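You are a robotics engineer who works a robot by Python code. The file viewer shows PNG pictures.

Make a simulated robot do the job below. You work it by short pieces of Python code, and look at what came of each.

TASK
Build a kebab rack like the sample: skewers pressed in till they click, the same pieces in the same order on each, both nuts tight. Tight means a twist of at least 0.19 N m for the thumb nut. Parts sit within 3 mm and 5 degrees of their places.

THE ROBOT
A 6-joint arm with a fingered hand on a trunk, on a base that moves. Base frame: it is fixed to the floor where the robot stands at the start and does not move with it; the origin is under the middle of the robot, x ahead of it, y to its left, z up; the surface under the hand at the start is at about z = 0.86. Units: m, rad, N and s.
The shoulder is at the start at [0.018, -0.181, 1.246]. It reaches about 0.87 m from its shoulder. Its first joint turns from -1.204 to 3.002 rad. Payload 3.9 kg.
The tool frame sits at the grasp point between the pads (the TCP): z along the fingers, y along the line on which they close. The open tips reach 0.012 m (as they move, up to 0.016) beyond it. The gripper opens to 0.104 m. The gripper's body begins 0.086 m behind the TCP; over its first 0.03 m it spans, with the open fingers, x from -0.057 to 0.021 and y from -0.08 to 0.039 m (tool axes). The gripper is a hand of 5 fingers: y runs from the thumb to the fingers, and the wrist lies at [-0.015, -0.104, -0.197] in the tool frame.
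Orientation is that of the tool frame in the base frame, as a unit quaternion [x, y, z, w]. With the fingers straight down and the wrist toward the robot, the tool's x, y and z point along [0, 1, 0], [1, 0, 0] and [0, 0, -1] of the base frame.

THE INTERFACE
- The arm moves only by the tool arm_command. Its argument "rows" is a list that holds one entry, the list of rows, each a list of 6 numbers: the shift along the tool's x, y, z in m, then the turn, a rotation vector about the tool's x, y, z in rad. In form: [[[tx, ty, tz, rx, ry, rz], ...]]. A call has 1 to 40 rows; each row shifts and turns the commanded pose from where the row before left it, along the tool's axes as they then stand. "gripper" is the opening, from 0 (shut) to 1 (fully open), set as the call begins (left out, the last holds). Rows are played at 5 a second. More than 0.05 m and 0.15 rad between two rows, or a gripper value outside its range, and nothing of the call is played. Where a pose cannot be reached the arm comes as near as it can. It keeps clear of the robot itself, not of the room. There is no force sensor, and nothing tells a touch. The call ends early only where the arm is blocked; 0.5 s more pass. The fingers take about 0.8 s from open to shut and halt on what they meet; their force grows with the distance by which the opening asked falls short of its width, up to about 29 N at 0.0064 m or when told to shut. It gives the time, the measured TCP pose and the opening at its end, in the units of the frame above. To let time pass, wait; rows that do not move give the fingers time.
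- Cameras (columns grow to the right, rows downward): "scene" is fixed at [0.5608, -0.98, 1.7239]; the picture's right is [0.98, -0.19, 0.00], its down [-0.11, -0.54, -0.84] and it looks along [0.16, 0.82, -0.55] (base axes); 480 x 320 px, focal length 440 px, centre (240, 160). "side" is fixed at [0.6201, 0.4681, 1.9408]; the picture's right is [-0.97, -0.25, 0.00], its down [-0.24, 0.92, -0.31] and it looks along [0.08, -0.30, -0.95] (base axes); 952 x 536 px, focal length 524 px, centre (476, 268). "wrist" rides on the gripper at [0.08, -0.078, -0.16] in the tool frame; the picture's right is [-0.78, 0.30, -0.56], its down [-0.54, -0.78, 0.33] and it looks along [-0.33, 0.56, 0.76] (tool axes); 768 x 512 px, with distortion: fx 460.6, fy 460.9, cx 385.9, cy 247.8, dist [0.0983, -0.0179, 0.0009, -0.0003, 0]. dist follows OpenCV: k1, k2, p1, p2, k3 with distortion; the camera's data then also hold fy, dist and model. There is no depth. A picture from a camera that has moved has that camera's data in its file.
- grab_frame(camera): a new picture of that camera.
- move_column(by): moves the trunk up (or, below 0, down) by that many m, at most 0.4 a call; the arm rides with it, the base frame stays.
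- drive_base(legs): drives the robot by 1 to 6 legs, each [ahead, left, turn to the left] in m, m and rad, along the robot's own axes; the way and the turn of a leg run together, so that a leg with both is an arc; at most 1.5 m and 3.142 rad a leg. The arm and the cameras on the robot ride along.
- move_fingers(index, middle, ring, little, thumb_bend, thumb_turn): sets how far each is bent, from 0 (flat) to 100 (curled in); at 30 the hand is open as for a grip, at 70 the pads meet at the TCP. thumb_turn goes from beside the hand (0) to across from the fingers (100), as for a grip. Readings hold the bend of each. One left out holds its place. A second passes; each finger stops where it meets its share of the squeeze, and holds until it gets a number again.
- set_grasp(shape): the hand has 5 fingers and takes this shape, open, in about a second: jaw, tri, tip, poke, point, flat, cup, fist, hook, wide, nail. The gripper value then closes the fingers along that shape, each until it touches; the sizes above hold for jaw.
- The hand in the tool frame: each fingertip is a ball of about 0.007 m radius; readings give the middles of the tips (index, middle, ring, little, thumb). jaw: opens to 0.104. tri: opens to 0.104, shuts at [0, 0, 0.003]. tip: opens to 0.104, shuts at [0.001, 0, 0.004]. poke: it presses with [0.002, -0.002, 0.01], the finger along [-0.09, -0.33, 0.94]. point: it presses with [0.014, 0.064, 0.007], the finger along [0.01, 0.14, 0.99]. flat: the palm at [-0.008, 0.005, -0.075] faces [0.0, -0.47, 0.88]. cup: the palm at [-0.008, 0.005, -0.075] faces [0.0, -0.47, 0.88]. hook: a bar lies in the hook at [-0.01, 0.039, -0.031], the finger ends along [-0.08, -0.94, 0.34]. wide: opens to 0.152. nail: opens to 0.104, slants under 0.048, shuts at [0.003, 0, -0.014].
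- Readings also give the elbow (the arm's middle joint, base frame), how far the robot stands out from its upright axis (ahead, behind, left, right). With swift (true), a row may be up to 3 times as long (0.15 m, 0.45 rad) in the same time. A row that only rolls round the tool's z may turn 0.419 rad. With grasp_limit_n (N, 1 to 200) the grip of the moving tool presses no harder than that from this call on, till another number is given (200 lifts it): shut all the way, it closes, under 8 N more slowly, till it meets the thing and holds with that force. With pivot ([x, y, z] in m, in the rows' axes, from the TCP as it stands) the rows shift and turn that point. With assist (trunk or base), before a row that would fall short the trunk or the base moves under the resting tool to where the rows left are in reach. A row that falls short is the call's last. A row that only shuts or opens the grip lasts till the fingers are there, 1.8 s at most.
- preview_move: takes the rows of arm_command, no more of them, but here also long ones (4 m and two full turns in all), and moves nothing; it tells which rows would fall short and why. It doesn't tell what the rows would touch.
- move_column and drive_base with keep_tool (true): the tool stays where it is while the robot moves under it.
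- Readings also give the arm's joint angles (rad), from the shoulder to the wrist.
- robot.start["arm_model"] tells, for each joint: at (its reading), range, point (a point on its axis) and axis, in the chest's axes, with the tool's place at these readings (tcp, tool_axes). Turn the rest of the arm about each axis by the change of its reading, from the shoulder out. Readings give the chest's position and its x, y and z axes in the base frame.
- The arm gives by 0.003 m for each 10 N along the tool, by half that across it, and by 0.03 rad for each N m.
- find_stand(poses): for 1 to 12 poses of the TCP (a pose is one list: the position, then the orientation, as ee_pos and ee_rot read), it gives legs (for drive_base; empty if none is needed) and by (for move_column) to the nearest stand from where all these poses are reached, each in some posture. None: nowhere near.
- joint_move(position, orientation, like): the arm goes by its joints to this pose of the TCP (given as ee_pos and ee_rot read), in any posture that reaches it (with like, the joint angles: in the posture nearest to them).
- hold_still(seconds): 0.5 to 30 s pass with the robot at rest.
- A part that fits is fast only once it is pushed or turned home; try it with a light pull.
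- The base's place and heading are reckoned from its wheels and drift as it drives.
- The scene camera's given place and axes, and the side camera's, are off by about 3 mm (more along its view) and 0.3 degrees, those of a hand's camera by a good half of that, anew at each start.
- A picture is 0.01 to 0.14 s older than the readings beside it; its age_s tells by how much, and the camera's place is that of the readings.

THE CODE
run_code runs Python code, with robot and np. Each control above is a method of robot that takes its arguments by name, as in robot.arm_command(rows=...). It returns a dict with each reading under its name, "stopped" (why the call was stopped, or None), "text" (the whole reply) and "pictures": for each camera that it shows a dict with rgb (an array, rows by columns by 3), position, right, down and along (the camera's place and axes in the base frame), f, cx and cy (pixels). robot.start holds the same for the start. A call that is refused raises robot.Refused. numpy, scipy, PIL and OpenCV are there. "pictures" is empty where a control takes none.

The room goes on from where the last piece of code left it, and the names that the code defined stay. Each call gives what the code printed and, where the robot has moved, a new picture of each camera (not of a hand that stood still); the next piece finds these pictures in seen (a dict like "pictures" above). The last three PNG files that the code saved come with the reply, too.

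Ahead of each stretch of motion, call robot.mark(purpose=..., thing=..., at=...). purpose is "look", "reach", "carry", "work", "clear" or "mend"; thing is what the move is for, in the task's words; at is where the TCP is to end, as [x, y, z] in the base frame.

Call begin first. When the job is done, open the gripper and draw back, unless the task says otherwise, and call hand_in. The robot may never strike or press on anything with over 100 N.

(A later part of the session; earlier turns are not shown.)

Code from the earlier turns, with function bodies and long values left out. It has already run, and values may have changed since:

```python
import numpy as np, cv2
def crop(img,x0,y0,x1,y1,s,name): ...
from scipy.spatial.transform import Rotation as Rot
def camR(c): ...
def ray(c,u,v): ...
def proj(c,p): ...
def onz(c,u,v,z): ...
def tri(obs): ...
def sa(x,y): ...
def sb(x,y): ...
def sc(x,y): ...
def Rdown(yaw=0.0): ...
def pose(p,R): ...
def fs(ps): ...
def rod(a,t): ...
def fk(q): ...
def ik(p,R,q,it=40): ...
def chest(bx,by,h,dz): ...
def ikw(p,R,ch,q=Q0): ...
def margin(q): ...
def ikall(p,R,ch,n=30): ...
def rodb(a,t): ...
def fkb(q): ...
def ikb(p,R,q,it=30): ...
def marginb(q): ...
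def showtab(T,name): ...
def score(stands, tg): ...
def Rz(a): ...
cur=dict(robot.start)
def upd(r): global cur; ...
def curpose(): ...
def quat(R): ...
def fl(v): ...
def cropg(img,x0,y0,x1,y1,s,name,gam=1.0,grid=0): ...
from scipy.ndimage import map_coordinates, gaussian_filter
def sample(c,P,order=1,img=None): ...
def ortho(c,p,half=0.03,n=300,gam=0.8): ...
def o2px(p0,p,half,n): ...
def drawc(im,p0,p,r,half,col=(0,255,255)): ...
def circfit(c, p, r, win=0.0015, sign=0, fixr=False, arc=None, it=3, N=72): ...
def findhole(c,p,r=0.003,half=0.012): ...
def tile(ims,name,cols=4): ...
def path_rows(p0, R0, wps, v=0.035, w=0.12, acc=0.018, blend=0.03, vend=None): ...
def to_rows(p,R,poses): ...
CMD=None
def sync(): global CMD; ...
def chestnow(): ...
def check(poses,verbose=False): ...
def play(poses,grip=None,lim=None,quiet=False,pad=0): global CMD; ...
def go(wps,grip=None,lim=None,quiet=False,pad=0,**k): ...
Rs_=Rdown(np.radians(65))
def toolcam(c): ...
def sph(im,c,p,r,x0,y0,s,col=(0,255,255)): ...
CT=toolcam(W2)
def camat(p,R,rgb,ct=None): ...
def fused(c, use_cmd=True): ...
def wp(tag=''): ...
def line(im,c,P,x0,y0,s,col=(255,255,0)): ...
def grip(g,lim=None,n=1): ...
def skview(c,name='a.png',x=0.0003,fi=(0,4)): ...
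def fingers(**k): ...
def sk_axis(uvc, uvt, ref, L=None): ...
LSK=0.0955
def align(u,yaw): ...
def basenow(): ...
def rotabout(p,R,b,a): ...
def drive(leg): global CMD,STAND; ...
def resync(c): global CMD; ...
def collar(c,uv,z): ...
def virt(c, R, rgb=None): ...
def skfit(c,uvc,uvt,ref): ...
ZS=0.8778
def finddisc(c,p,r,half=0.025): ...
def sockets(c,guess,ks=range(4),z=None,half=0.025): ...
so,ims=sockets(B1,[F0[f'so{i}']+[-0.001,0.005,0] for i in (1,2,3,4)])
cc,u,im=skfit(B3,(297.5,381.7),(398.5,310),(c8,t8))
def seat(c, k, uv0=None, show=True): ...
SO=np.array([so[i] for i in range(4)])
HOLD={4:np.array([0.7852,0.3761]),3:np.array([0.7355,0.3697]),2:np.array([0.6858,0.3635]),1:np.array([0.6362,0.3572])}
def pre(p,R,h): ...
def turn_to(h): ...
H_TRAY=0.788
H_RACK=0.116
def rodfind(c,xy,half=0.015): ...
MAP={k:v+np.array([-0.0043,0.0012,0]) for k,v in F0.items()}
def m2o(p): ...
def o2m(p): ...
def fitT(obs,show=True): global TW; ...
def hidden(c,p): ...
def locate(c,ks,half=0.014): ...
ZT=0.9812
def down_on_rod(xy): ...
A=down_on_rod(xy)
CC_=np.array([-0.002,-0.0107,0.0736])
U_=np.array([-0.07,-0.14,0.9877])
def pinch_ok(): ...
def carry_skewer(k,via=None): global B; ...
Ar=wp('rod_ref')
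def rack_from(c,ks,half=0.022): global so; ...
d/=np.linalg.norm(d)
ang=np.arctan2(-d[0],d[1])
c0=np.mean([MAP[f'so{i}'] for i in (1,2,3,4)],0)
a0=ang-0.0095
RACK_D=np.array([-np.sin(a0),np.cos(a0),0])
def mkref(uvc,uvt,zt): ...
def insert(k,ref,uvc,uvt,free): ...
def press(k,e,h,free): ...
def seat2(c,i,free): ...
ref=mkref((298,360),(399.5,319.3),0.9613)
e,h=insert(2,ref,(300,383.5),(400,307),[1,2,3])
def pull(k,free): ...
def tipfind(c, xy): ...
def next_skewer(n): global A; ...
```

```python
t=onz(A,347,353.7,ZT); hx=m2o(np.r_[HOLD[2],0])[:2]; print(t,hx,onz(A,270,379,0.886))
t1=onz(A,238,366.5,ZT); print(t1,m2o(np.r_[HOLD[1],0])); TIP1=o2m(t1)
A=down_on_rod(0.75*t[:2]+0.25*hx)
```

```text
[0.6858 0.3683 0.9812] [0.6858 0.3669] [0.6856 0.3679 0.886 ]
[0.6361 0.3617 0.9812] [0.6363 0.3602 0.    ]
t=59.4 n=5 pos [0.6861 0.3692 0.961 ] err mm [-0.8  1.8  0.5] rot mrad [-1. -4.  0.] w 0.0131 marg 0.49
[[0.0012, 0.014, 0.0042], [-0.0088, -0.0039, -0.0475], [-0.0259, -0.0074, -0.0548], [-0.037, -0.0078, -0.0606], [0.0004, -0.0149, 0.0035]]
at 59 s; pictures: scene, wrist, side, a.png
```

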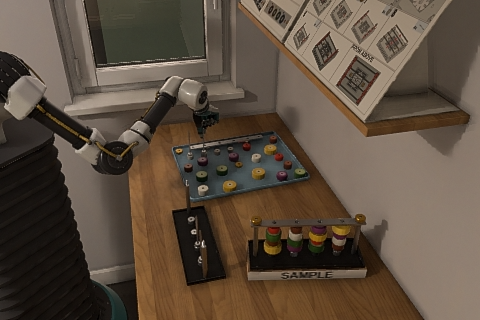

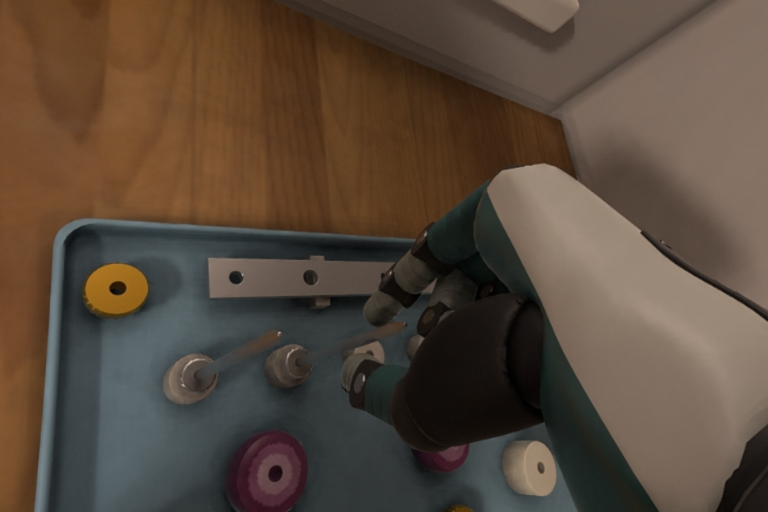

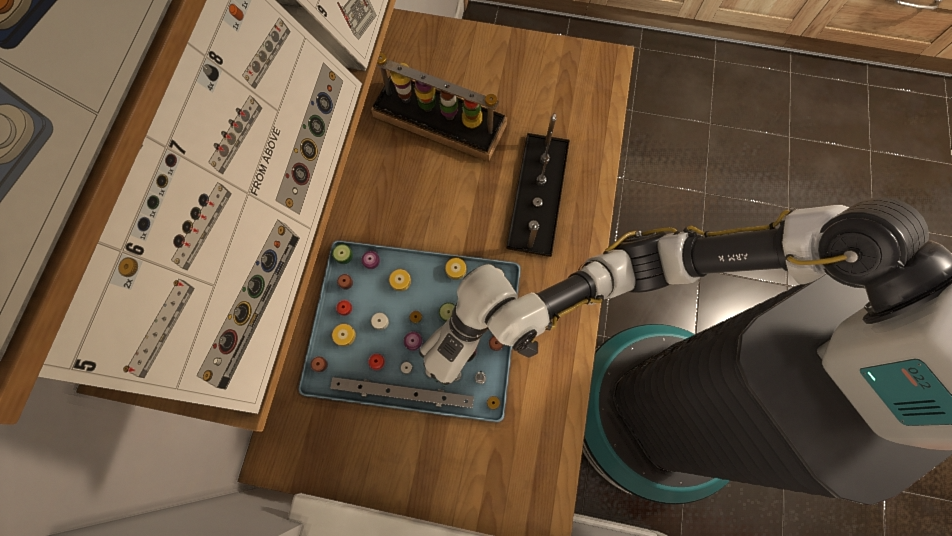

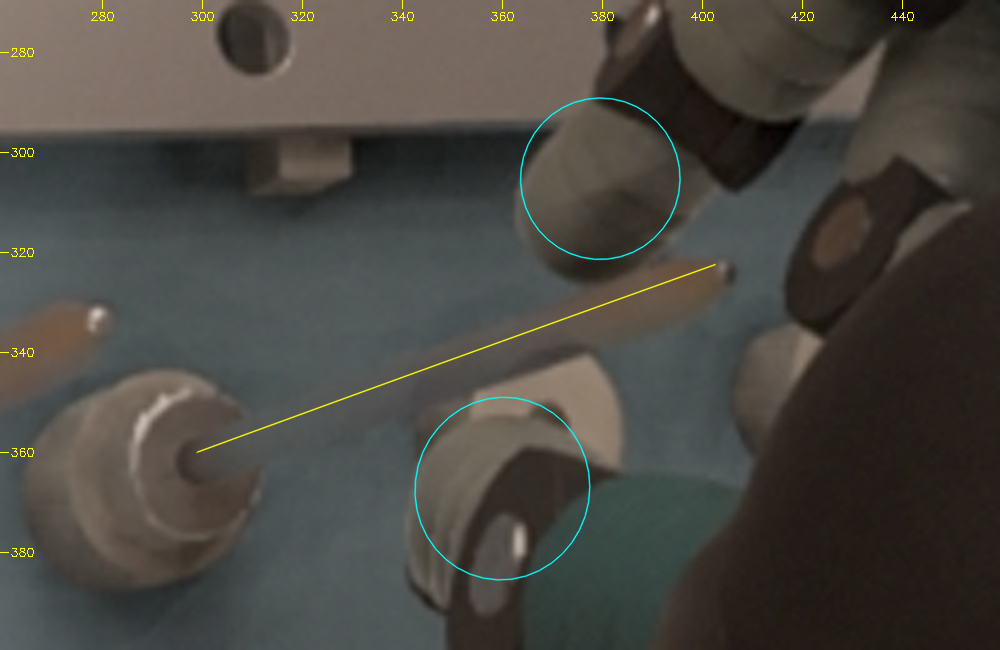

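```python
U_=np.array([-0.08,-0.15,0.9854]); CC_=np.array([-0.003,-0.0108,0.0738])
fingers(index=73,thumb_bend=73)
Ar=wp('rod_ref'); cropg(Ar['rgb'],270,290,420,390,5,'b.png',0.7,10); print(Ar['ee'][0])
if pinch_ok(): carry_skewer(3)
```

```text
t 60.6 w 0.0012 [69.0, 93.0, 95.0, 96.0, 71.0, 100.0] [0.004, 0.0088, 0.0044] [-0.0088, -0.0039, -0.0475] [0.0003, -0.0077, 0.0031]
[0.6868 0.368  0.9609]
t=62.6 n=7 pos [0.6687 0.3749 1.0078] err mm [-0.7  0.3  0.2] rot mrad [-3.  4. -3.] w 0.0012 marg 0.53
t 64.7 base [0.0473 0.2394 0.106 ] pos [ 0.6168 -0.0485  1.01  ] err [ 0.5 -0.3  2.4] rot [ 0. -3. -5.]
[[0.004, 0.0088, 0.0044], [-0.0088, -0.0039, -0.0475], [-0.0259, -0.0074, -0.0548], [-0.037, -0.0078, -0.0606], [-0.0005, -0.0069, 0.0016]]
at 65 s; pictures: scene, wrist, side, b.png, a.png
```

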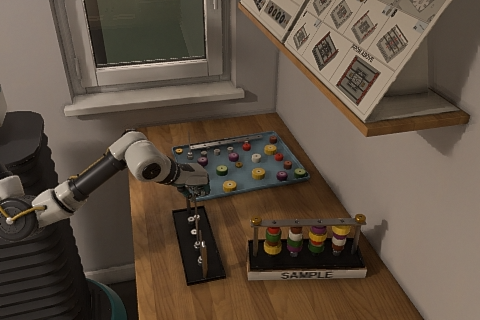

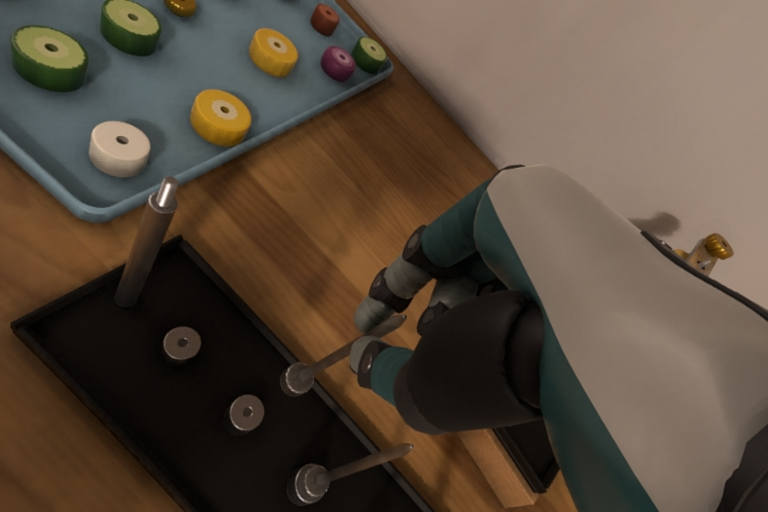

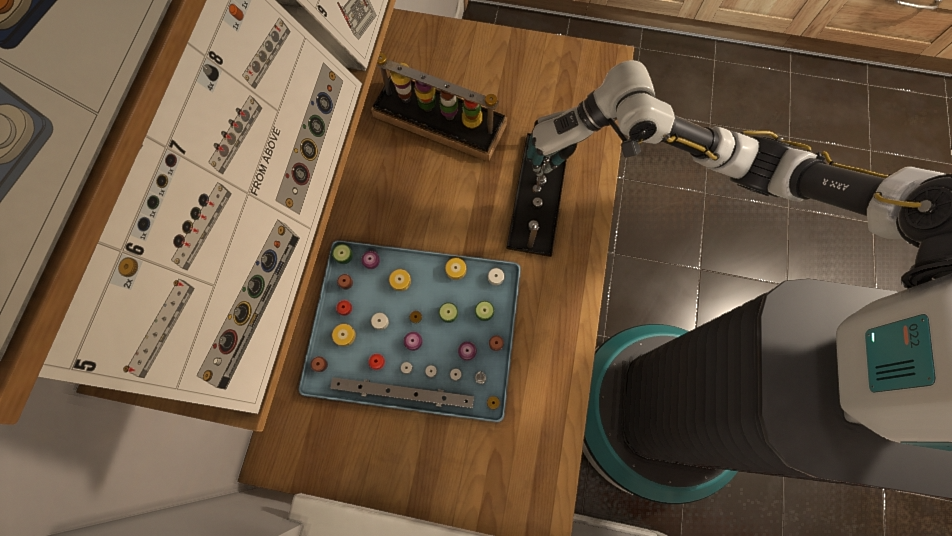

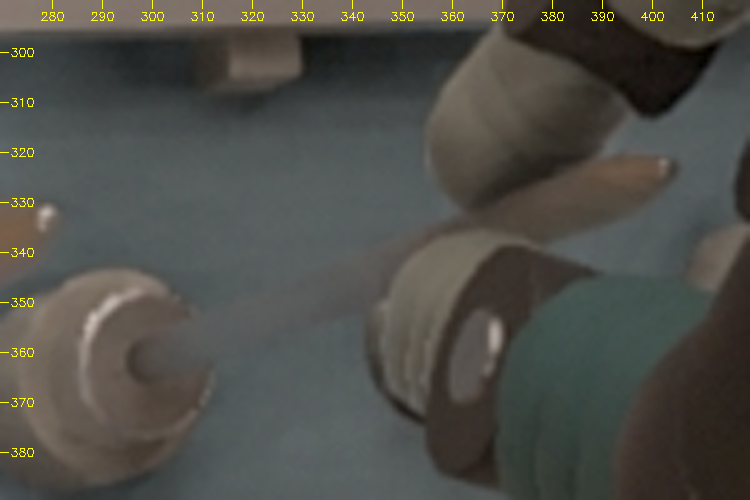

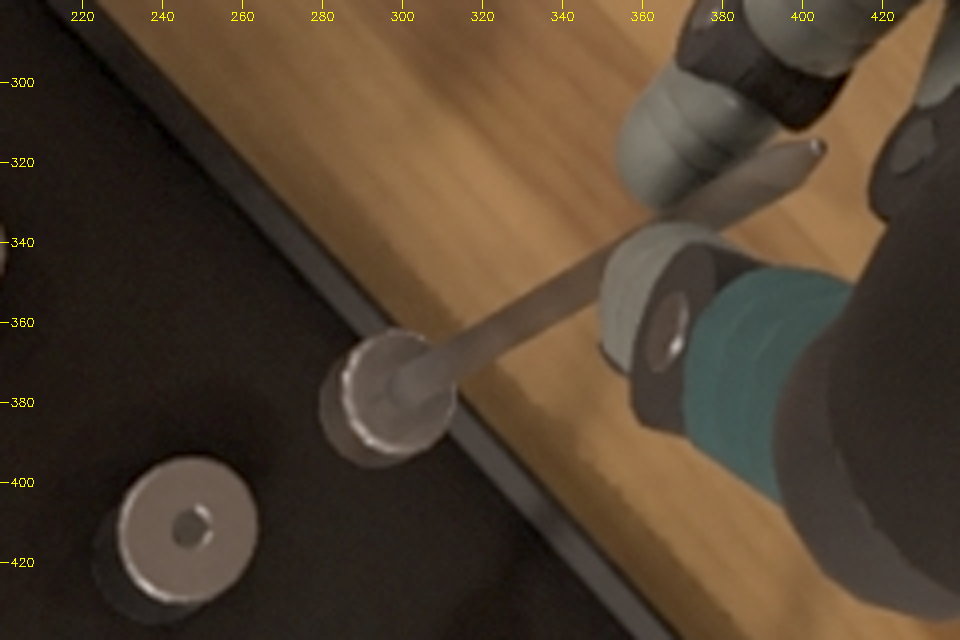

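```python
ref=mkref((298.8,361.8),(402.3,323),0.9607)
e,h=insert(3,ref,(299.3,377.3),(403.8,316),[2,3])
if np.linalg.norm(e[:2])<0.002:
    c,res=press(3,e,h,[2,3])
    if res[0]<0.0086 and res[1]<0.0004: print('holds',pull(3,[2,3]))
```

```text
so 3 [ 0.6111 -0.0412  0.8778] 10.19 0.04
so 4 [0.6071 0.0148 0.8778] 10.16 0.03
TW [-0.5 -0.4 11.3] {'so3': [-0.1, -0.0], 'so4': [0.1, 0.1]}
collar px [299.6012 377.2805] r 8.02 0.05 c [-0.0028 -0.0085  0.0742] u [-0.0491 -0.1075  0.993 ] pinch [ 0.0007 -0.0008  0.0034]
t=66.0 n=5 pos [ 0.6112 -0.0416  0.9761] err mm [-0.7  0.1 -2.4] rot mrad [ 3.  1. -1.] w 0.001 marg 0.67
so 3 [ 0.611  -0.0417  0.8778] 10.17 0.04
so 4 [0.6071 0.0141 0.8778] 10.14 0.04
collar px [296.2807 376.3197] r 7.95 0.1 c [-0.0009 -0.0088  0.0742] u [-0.0294 -0.111   0.9934] pinch [ 0.0012 -0.0009  0.0034]
pin error mm [ 0.84 -2.53 -5.56] axis [-0.0092  0.0188 -0.9998]
at 66 s; pictures: scene, wrist, side, a.png
```

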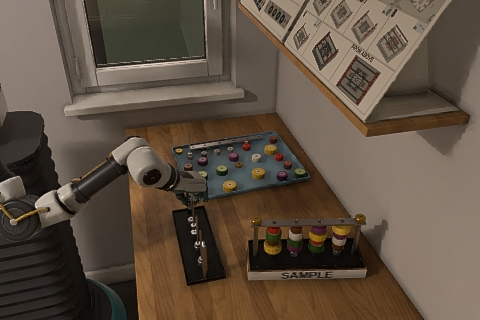

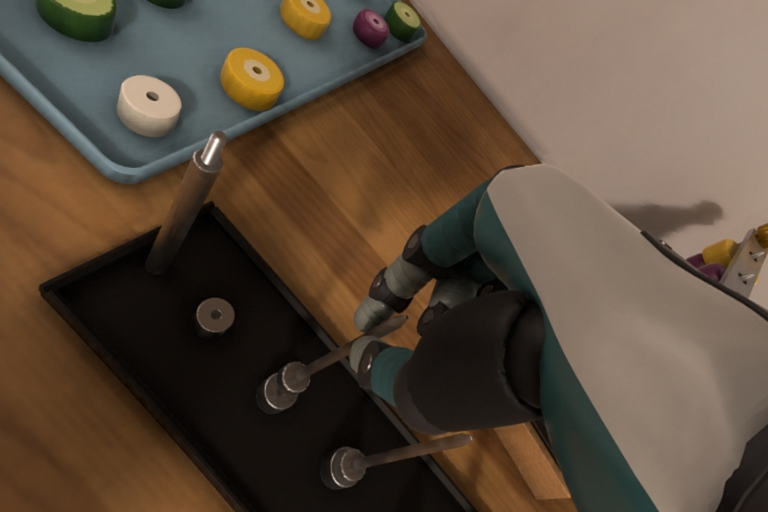

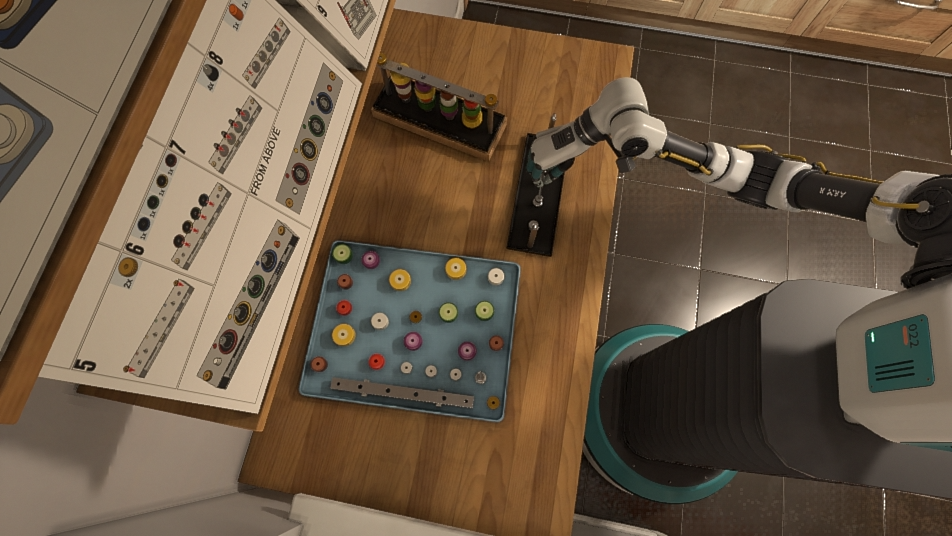

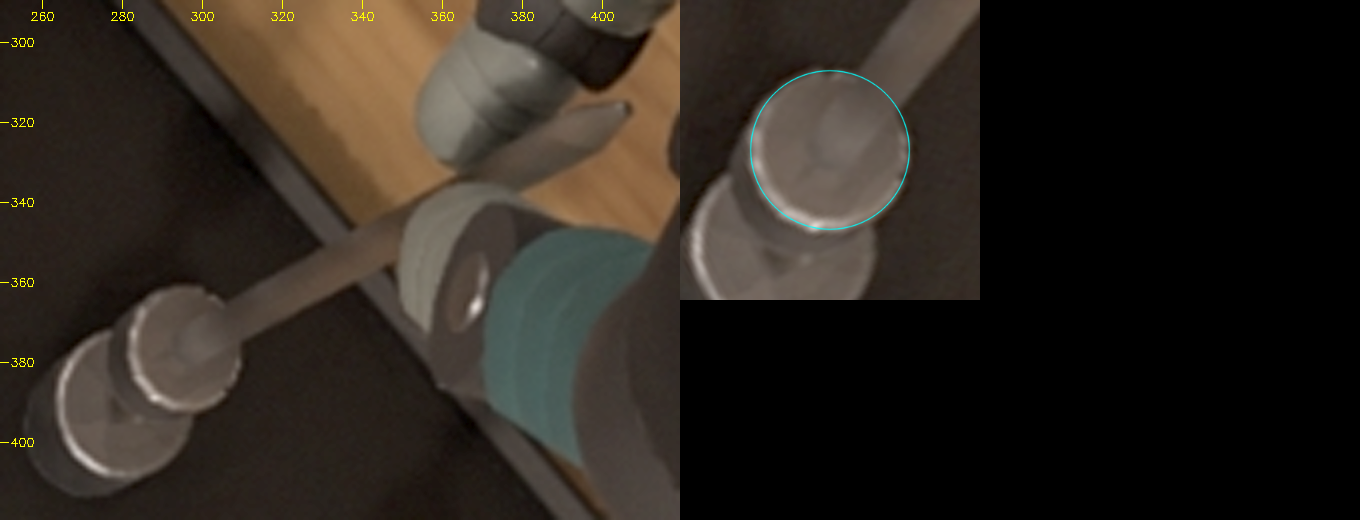

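```python
def pinerr(k,ref,uvc,uvt,free):
    c=wp('so_b'); s2,ims=sockets(c,so,ks=free,half=0)
    cc,u,im=skfit(c,uvc,uvt,ref); cc,u,im=skfit(c,proj(CT,cc),uvt,ref)
    p,R=c['ee']; col=p+R@cc; pin=p+R@(cc+u*0.019); e=s2[k-1]-pin; print('pin error mm',np.round(e*1000,2),'axis',R@u)
    tile([cropg(c['rgb'],250,290,420,420,4,None,0.7,20),cv2.resize(im,(300,300))],'a.png',2)
    return e,col[2]-ZS,cc,u
e,h,cc,u=pinerr(3,ref,(296.3,376.3),(405,316.3),[2,3])
a=CMD[1]@u; v=np.cross(a,[0,0,-1.]); Rn=Rot.from_rotvec(v).as_matrix()@CMD[1]; pin=cc+u*0.019
go([(CMD[0]+CMD[1]@pin-Rn@pin+[e[0],e[1],-0.001],Rn)],v=0.002,acc=0.001)
e,h,cc,u=pinerr(3,ref,(296.3,376.3),(405,316.3),[2,3])
if np.linalg.norm(e[:2])<0.0015:
    c,res=press(3,e,h,[2,3])
    if res[0]<0.0086 and res[1]<0.0004: print('holds',pull(3,[2,3]))
```

```text
so 3 [ 0.611  -0.0417  0.8778] 10.17 0.05
so 4 [0.6071 0.0141 0.8778] 10.14 0.04
collar px [296.0279 376.4266] r 8.03 0.07 c [-0.0008 -0.009   0.0742] u [-0.0226 -0.114   0.9932] pinch [ 0.0008 -0.0008  0.0034]
collar px [296.0246 376.4272] r 8.03 0.07 c [-0.0008 -0.009   0.0742] u [-0.0226 -0.114   0.9932] pinch [ 0.0008 -0.0008  0.0034]
pin error mm [ 1.1  -2.67 -5.57] axis [-0.015   0.0235 -0.9996]
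t=67.3 n=2 pos [ 0.6107 -0.0436  0.9766] err mm [-0.6 -1.1 -1. ] rot mrad [ 0.  3. -2.] w 0.001 marg 0.68
so 3 [ 0.6109 -0.0414  0.8778] 10.2 0.05
so 4 [0.6069 0.0146 0.8778] 10.15 0.05
collar px [297.0554 376.1978] r 8.04 0.07 c [-0.0013 -0.0086  0.0742] u [-0.0277 -0.1103  0.9935] pinch [ 0.0007 -0.0007  0.0034]
collar px [297.0619 376.1941] r 8.04 0.07 c [-0.0013 -0.0086  0.0742] u [-0.0277 -0.1103  0.9935] pinch [ 0.0007 -0.0007  0.0034]
pin error mm [-0.2   0.9  -4.79] axis [ 0.0061  0.0022 -1.    ]
t=69.2 n=7 pos [ 0.6101 -0.0431  0.9543] err mm [-1.2 -1.5 -2.5] rot mrad [-4.  0.  0.] w 0.0 marg 0.69
[[0.0041, 0.0054, 0.0019], [-0.0088, -0.0039, -0.0475], [-0.0259, -0.0074, -0.0548], [-0.037, -0.0078, -0.0606], [0.0004, -0.0032, 0.0008]]
so 3 [ 0.6108 -0.0414  0.8778] 10.19 0.04
so 4 [0.6068 0.0144 0.8778] 10.15 0.03
collar over rim mm 11.04 side off [-0.36 -1.7 ] tool z 0.9552 cmd 0.9568
at 69 s; pictures: scene, wrist, side, a.png, b.png
```

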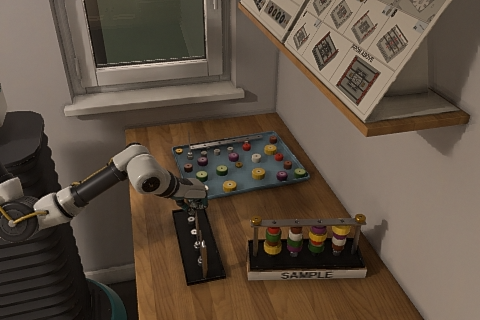

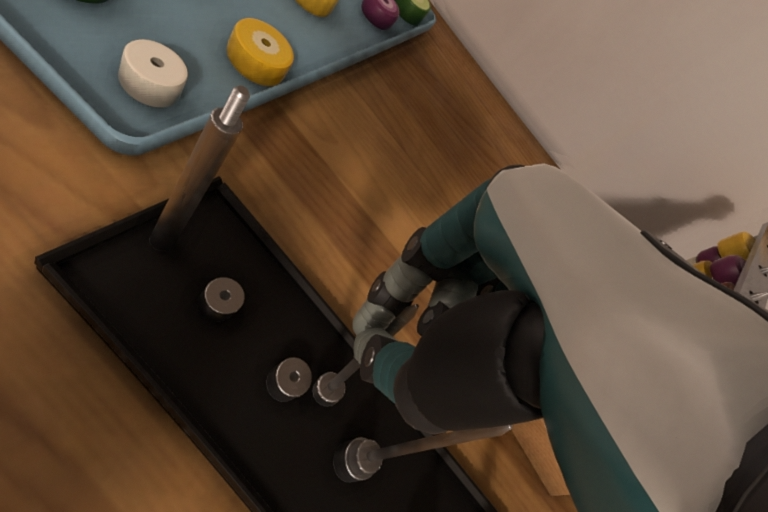

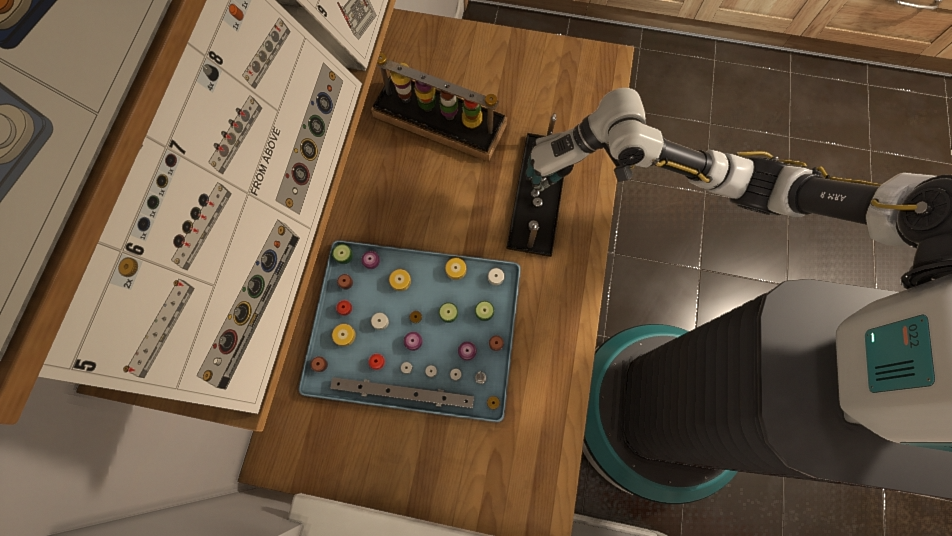

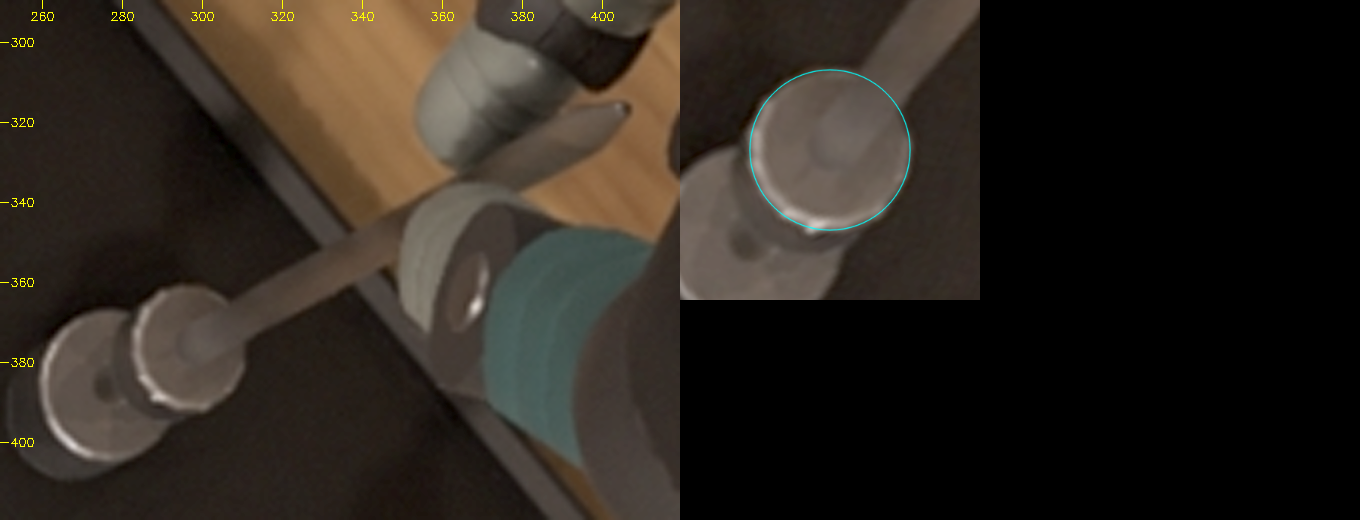

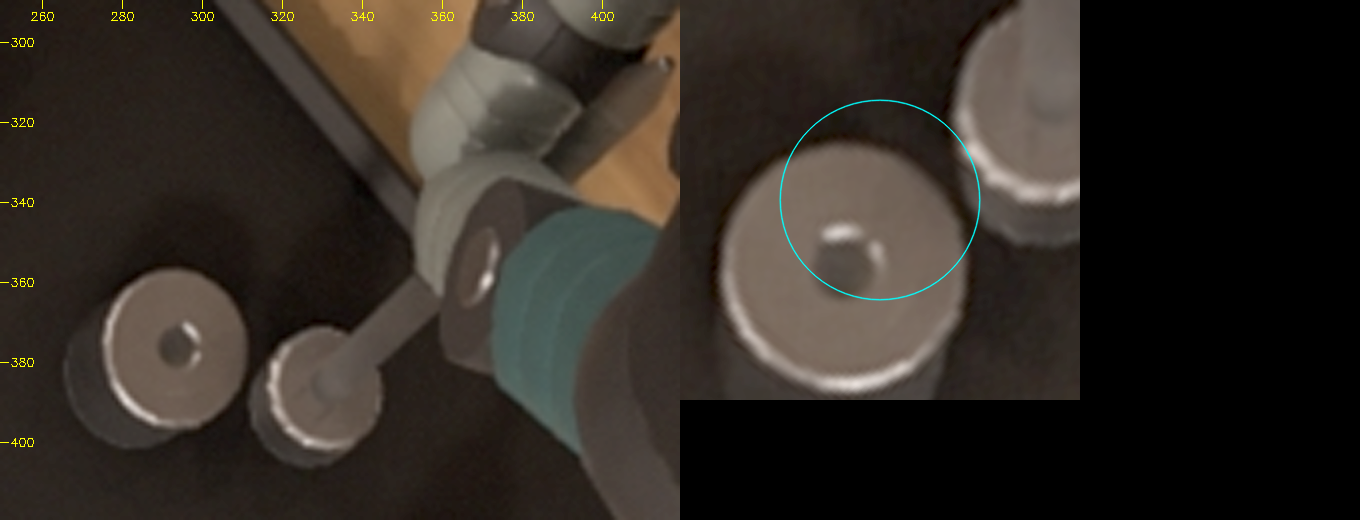

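```python
M1=c; p,R=M1['ee']
ct=dict(CT); ct['rgb']=M1['rgb']
ot,dt=ray(M1,415.5,305.5)
for zc in [0.880,0.883,0.885,0.887,0.89]:
    cw=onz(M1,330.5,386.5,zc)
    b=np.dot(ot-cw,dt); disc=b*b-(np.dot(ot-cw,ot-cw)-LSK**2); tw_=ot+dt*(-b-np.sqrt(disc))
    uw=(cw-tw_)/LSK; Ra=Rot.align_vectors([[0,0,-1]],[uw])[0].as_matrix(); v=virt(M1,Ra)
    pp,rr,e=circfit(v,Ra@cw,0.008,0.0012,0)
    ctl,ttl=R.T@(cw-p),R.T@(tw_-p); s=(ctl[2]-0.0015)/(ctl[2]-ttl[2])
    print(zc,'r',round(rr*1000,2),round(e,2),'collar',cw,'tip',tw_,'pin',cw+uw*0.019,'\n    tool: collar',ctl,'tip',ttl,'at tips',ctl+(ttl-ctl)*s)
print(cur['fingertips'],cur['bend'],so[2])
a=cropg(M1['rgb'],300,270,460,420,6,None,0.6,10)
b=cropg(seen['scene']['rgb'],175,180,220,260,11,None,0.6,10)
tile([a,b],'a.png',2)
cropg(seen['side']['rgb'],515,150,575,215,12,'b.png',0.6,10);
```

```text
0.88 r 8.23 0.07 collar [ 0.6234 -0.0585  0.88  ] tip [ 0.6202 -0.042   0.974 ] pin [ 0.624  -0.0618  0.8613] 
    tool: collar [-0.0214 -0.005   0.0747] tip [-0.0033  0.0103 -0.0178] at tips [-0.0071  0.0071  0.0015]
0.883 r 8.1 0.06 collar [ 0.6216 -0.058   0.883 ] tip [ 0.6173 -0.0414  0.977 ] pin [ 0.6225 -0.0613  0.8643] 
    tool: collar [-0.02   -0.006   0.0716] tip [-0.0015  0.0084 -0.021 ] at tips [-0.006   0.0049  0.0015]
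0.885 r 8.02 0.06 collar [ 0.6204 -0.0576  0.885 ] tip [ 0.6154 -0.041   0.9789] pin [ 0.6215 -0.0609  0.8663] 
    tool: collar [-0.0192 -0.0066  0.0695] tip [-0.0002  0.0071 -0.0231] at tips [-0.0053  0.0034  0.0015]
0.887 r 7.93 0.05 collar [ 0.6193 -0.0572  0.887 ] tip [ 0.6135 -0.0407  0.9809] pin [ 0.6204 -0.0605  0.8683] 
    tool: collar [-0.0183 -0.0073  0.0674] tip [ 0.001   0.0058 -0.0252] at tips [-0.0045  0.002   0.0015]
0.89 r 7.8 0.05 collar [ 0.6175 -0.0567  0.89  ] tip [ 0.6106 -0.0402  0.9838] pin [ 0.6189 -0.06    0.8713] 
    tool: collar [-0.0169 -0.0082  0.0643] tip [ 0.0028  0.0038 -0.0283] at tips [-0.0035 -0.0001  0.0015]
[[0.0041, 0.0054, 0.0019], [-0.0088, -0.0039, -0.0475], [-0.0259, -0.0074, -0.0548], [-0.037, -0.0078, -0.0606], [0.0004, -0.0032, 0.0008]] [71.0, 93.0, 95.0, 96.0, 73.0, 100.0] [ 0.6111 -0.0412  0.8778]
at 69 s; pictures: a.png, b.png
```

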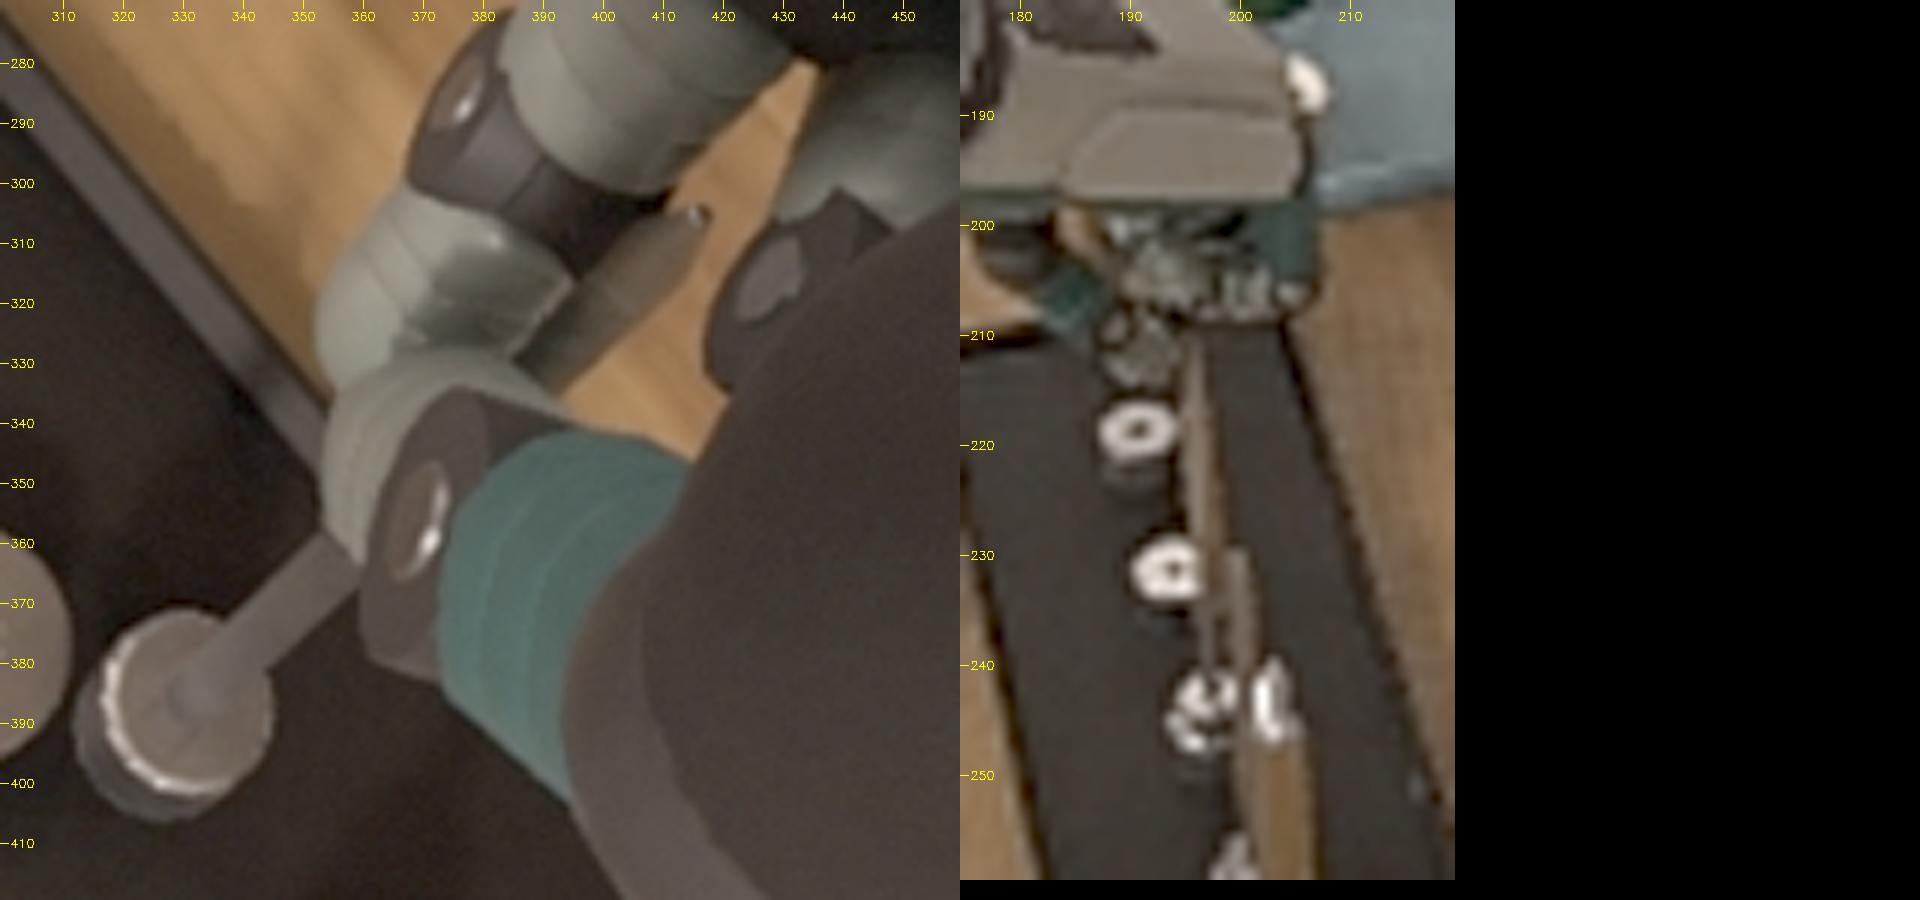

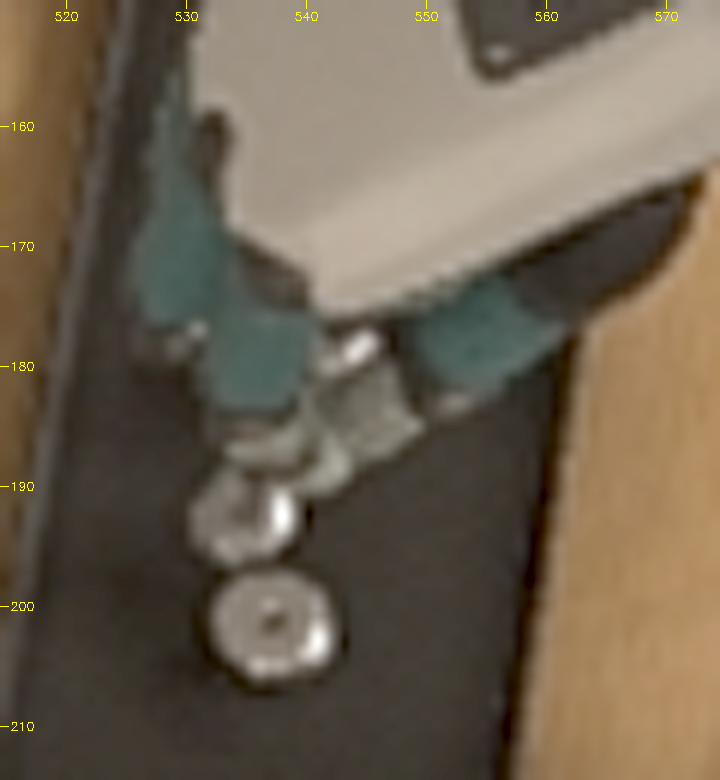

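```python
robot.mark(purpose='mend',thing='skewer',at=fl(CMD[0]))
def glint(c,uv,w=7):
    x0,y0=int(round(uv[0]))-w,int(round(uv[1]))-w; n=2*w+1
    g=c['rgb'][y0-6:y0+n+6,x0-6:x0+n+6,2].astype(float); d=(gaussian_filter(g,0.7)-gaussian_filter(g,2.0))[6:-6,6:-6]
    i,j=np.unravel_index(d.argmax(),d.shape); ww=np.clip(d-0.5*d.max(),0,None); yy,xx=np.mgrid[:n,:n]; ww*=np.hypot(yy-i,xx-j)<3
    return np.array([x0+(ww*xx).sum()/ww.sum(),y0+(ww*yy).sum()/ww.sum()])
LT=np.array([415.5,305.0]); LC=np.array([330.5,386.5]); IMS=[]
def lean(c):
    global LT,LC
    p,R=c['ee']; LT=glint(c,LT); ot,dt=ray(c,*LT)
    for _ in range(2):
        cw=onz(c,*LC,0.8853); b=np.dot(ot-cw,dt); tw_=ot+dt*(-b-np.sqrt(b*b-(np.dot(ot-cw,ot-cw)-LSK**2)))
        uw=(cw-tw_)/LSK; Ra=Rot.align_vectors([[0,0,-1]],[uw])[0].as_matrix(); v=virt(c,Ra); pp,rr,e=circfit(v,Ra@cw,0.008,0.0012,0); LC=proj(v,pp)
    ctl,ttl=R.T@(cw-p),R.T@(tw_-p); s=(ctl[2]-0.003)/(ctl[2]-ttl[2]); g=ctl+(ttl-ctl)*s
    print('tip px',LT,'collar px',LC,'r',round(rr*1000,2),'rod at tips',np.round(g*1000,1),'pin',cw+uw*0.0198)
    IMS.append(cropg(c['rgb'],305,285,435,410,5,None,0.6,10)); tile(IMS[-3:],'a.png',3); return g
lean(M1)
fingers(index=70,thumb_bend=72); g=lean(wp('m'))
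```

```text
tip px [414.7403 304.9457] collar px [331.0155 386.4414] r 8.0 rod at tips [-5.3  3.1  3. ] pin [ 0.6217 -0.0613  0.8659]
t 70.0 w 0.0 [70.0, 93.0, 95.0, 96.0, 72.0, 100.0] [0.0045, 0.0053, 0.0039] [-0.0088, -0.0039, -0.0475] [-0.0005, -0.0033, 0.0024]
tip px [412.     304.8483] collar px [330.5483 385.7902] r 8.0 rod at tips [-4.3  2.7  3. ] pin [ 0.6218 -0.061   0.8659]
at 70 s; pictures: scene, wrist, side, a.png
```

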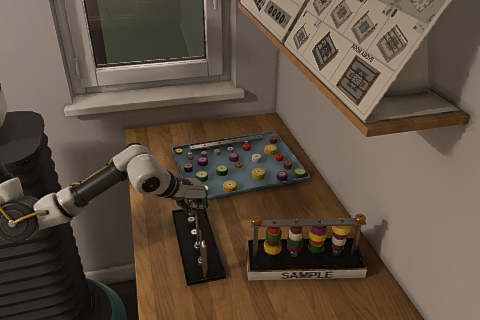

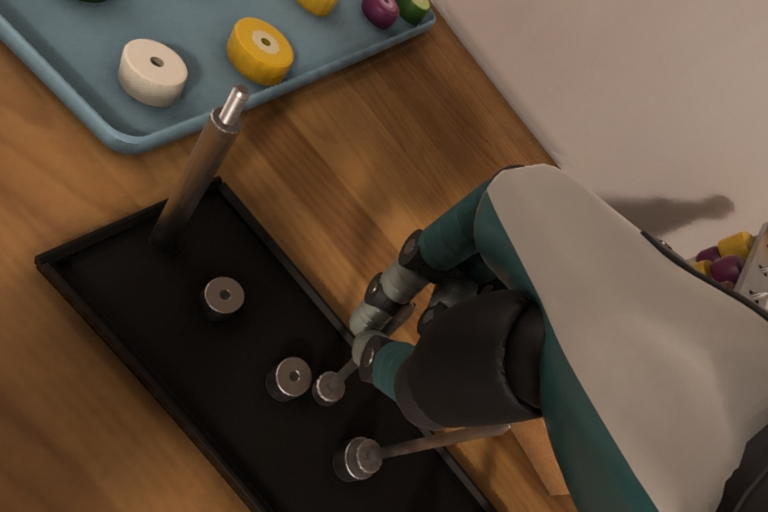

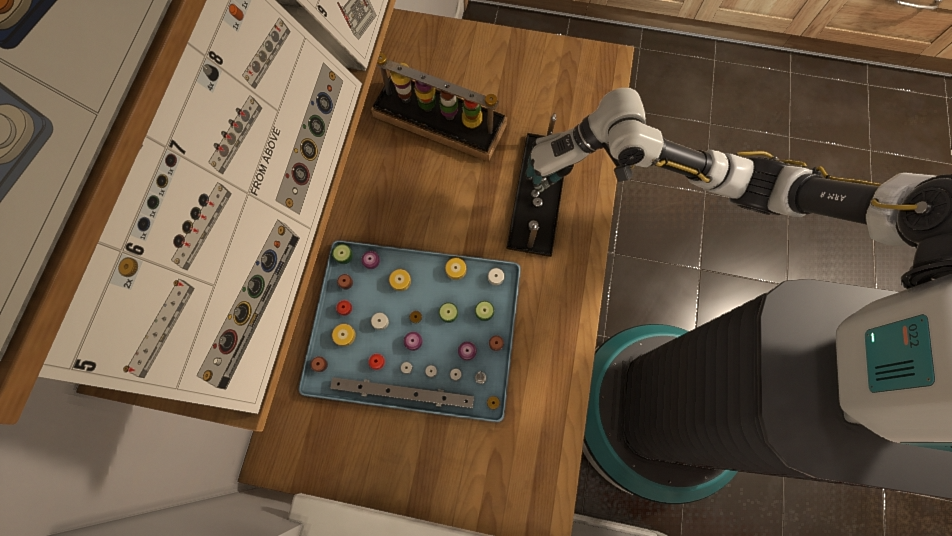

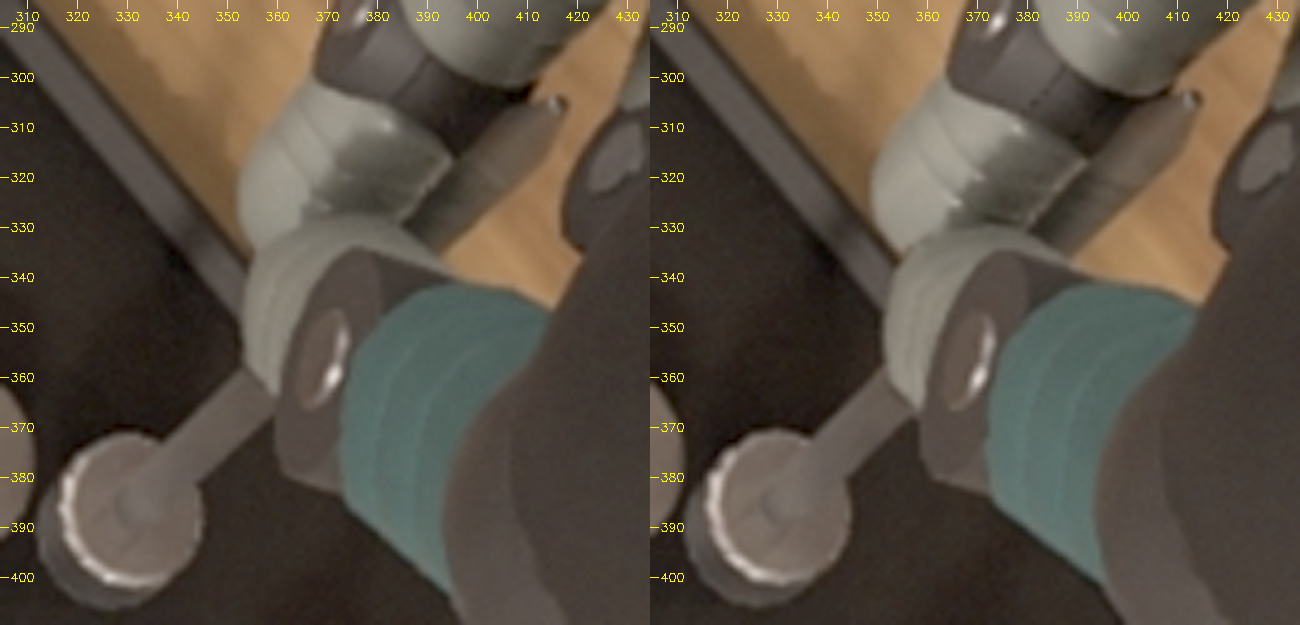

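```python
bi,bt=70,72
for di,dt_ in [(1,1),(0.8,0.5)]:
    bi-=di;bt-=dt_; fingers(index=bi,thumb_bend=bt); g=lean(wp('m'))
    if g[0]>-0.0025: break
```

```text
t 71.1 w 0.0009 [69.0, 93.0, 95.0, 96.0, 70.0, 100.0] [0.0061, 0.0081, 0.0043] [-0.0088, -0.0039, -0.0475] [-0.0012, -0.0057, 0.0031]
tip px [409.4583 300.2954] collar px [330.336 385.437] r 7.99 rod at tips [-3.2  3.8  3. ] pin [ 0.6218 -0.0612  0.8659]
t 71.9 w 0.0038 [67.0, 93.0, 95.0, 96.0, 69.0, 100.0] [0.0053, 0.0094, 0.0041] [-0.0088, -0.0039, -0.0475] [-0.001, -0.0075, 0.0039]
tip px [410.3698 295.8937] collar px [330.6404 384.6842] r 8.03 rod at tips [-3.1  5.5  3. ] pin [ 0.6218 -0.0612  0.866 ]
at 72 s; pictures: scene, wrist, side, a.png
```

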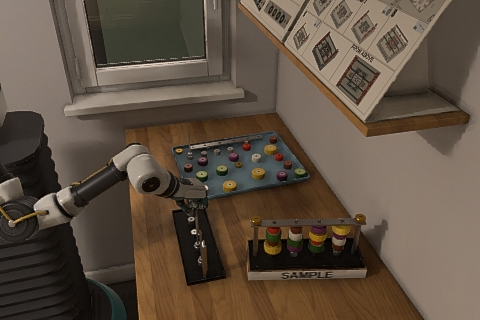

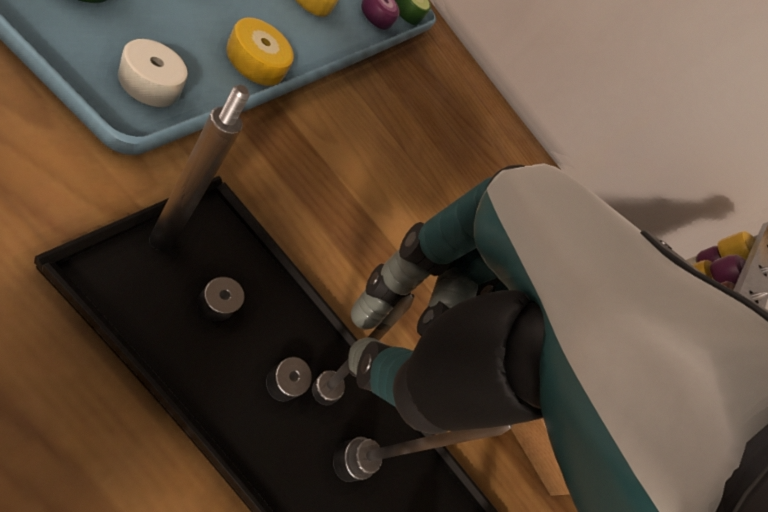

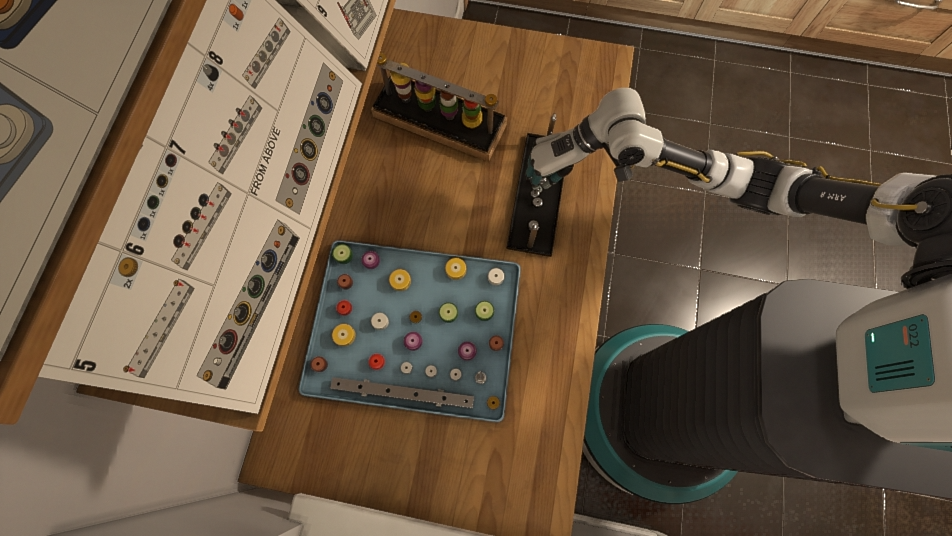

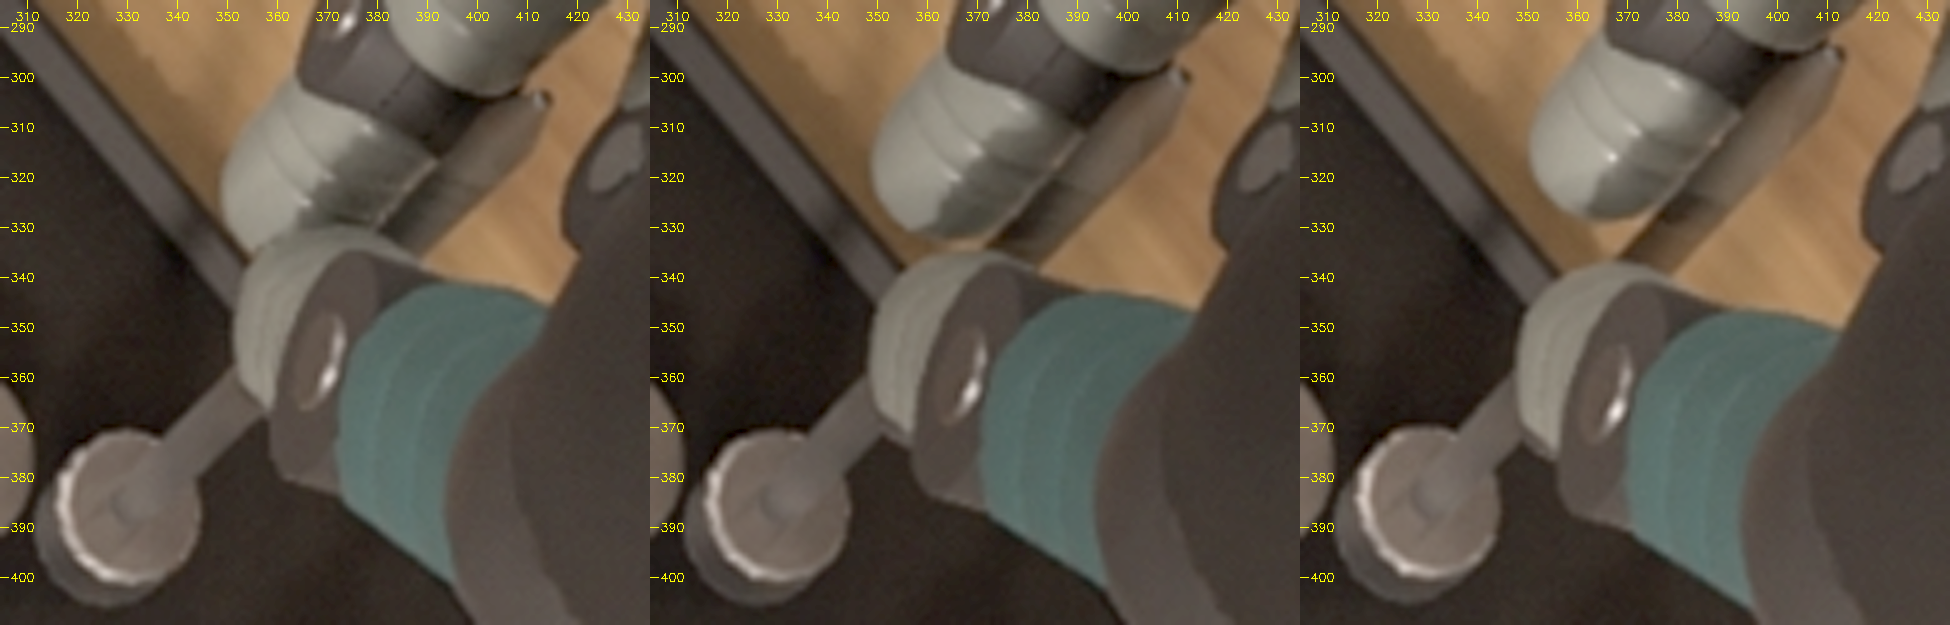

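```python
bt=71.3; fingers(thumb_bend=bt); g=lean(wp('m'))
yv=CMD[1][:,1].copy(); yv[2]=0; yv/=np.linalg.norm(yv)
go([(CMD[0]-0.007*yv+[0,0,0.004],CMD[1])],v=0.002,acc=0.001); print(cur['fingertips'])
c=wp('m'); LC=proj(c,np.array([0.6206,-0.0575,0.8853])-0.0016*yv); LT=LT+[-7,7]; g=lean(c)
```

```text
t 72.8 w 0.0021 [67.0, 93.0, 95.0, 96.0, 70.0, 100.0] [0.0053, 0.0094, 0.0041] [-0.0088, -0.0039, -0.0475] [-0.0014, -0.0067, 0.0036]
tip px [410.3487 295.8914] collar px [330.6084 384.7611] r 8.01 rod at tips [-3.1  5.5  3. ] pin [ 0.6218 -0.0612  0.866 ]
t=74.2 n=6 pos [ 0.6049 -0.0456  0.9595] err mm [-0.2 -0.8 -1.3] rot mrad [-4.  0.  0.] w 0.0021 marg 0.72
[[0.0053, 0.0094, 0.0041], [-0.0088, -0.0039, -0.0475], [-0.0259, -0.0074, -0.0548], [-0.037, -0.0078, -0.0606], [-0.0014, -0.0067, 0.0036]]
tip px [403.     306.4409] collar px [329.6371 378.5635] r 8.04 rod at tips [-2.7  4.8  3. ] pin [ 0.6213 -0.0616  0.8659]
at 74 s; pictures: scene, wrist, side, a.png
```

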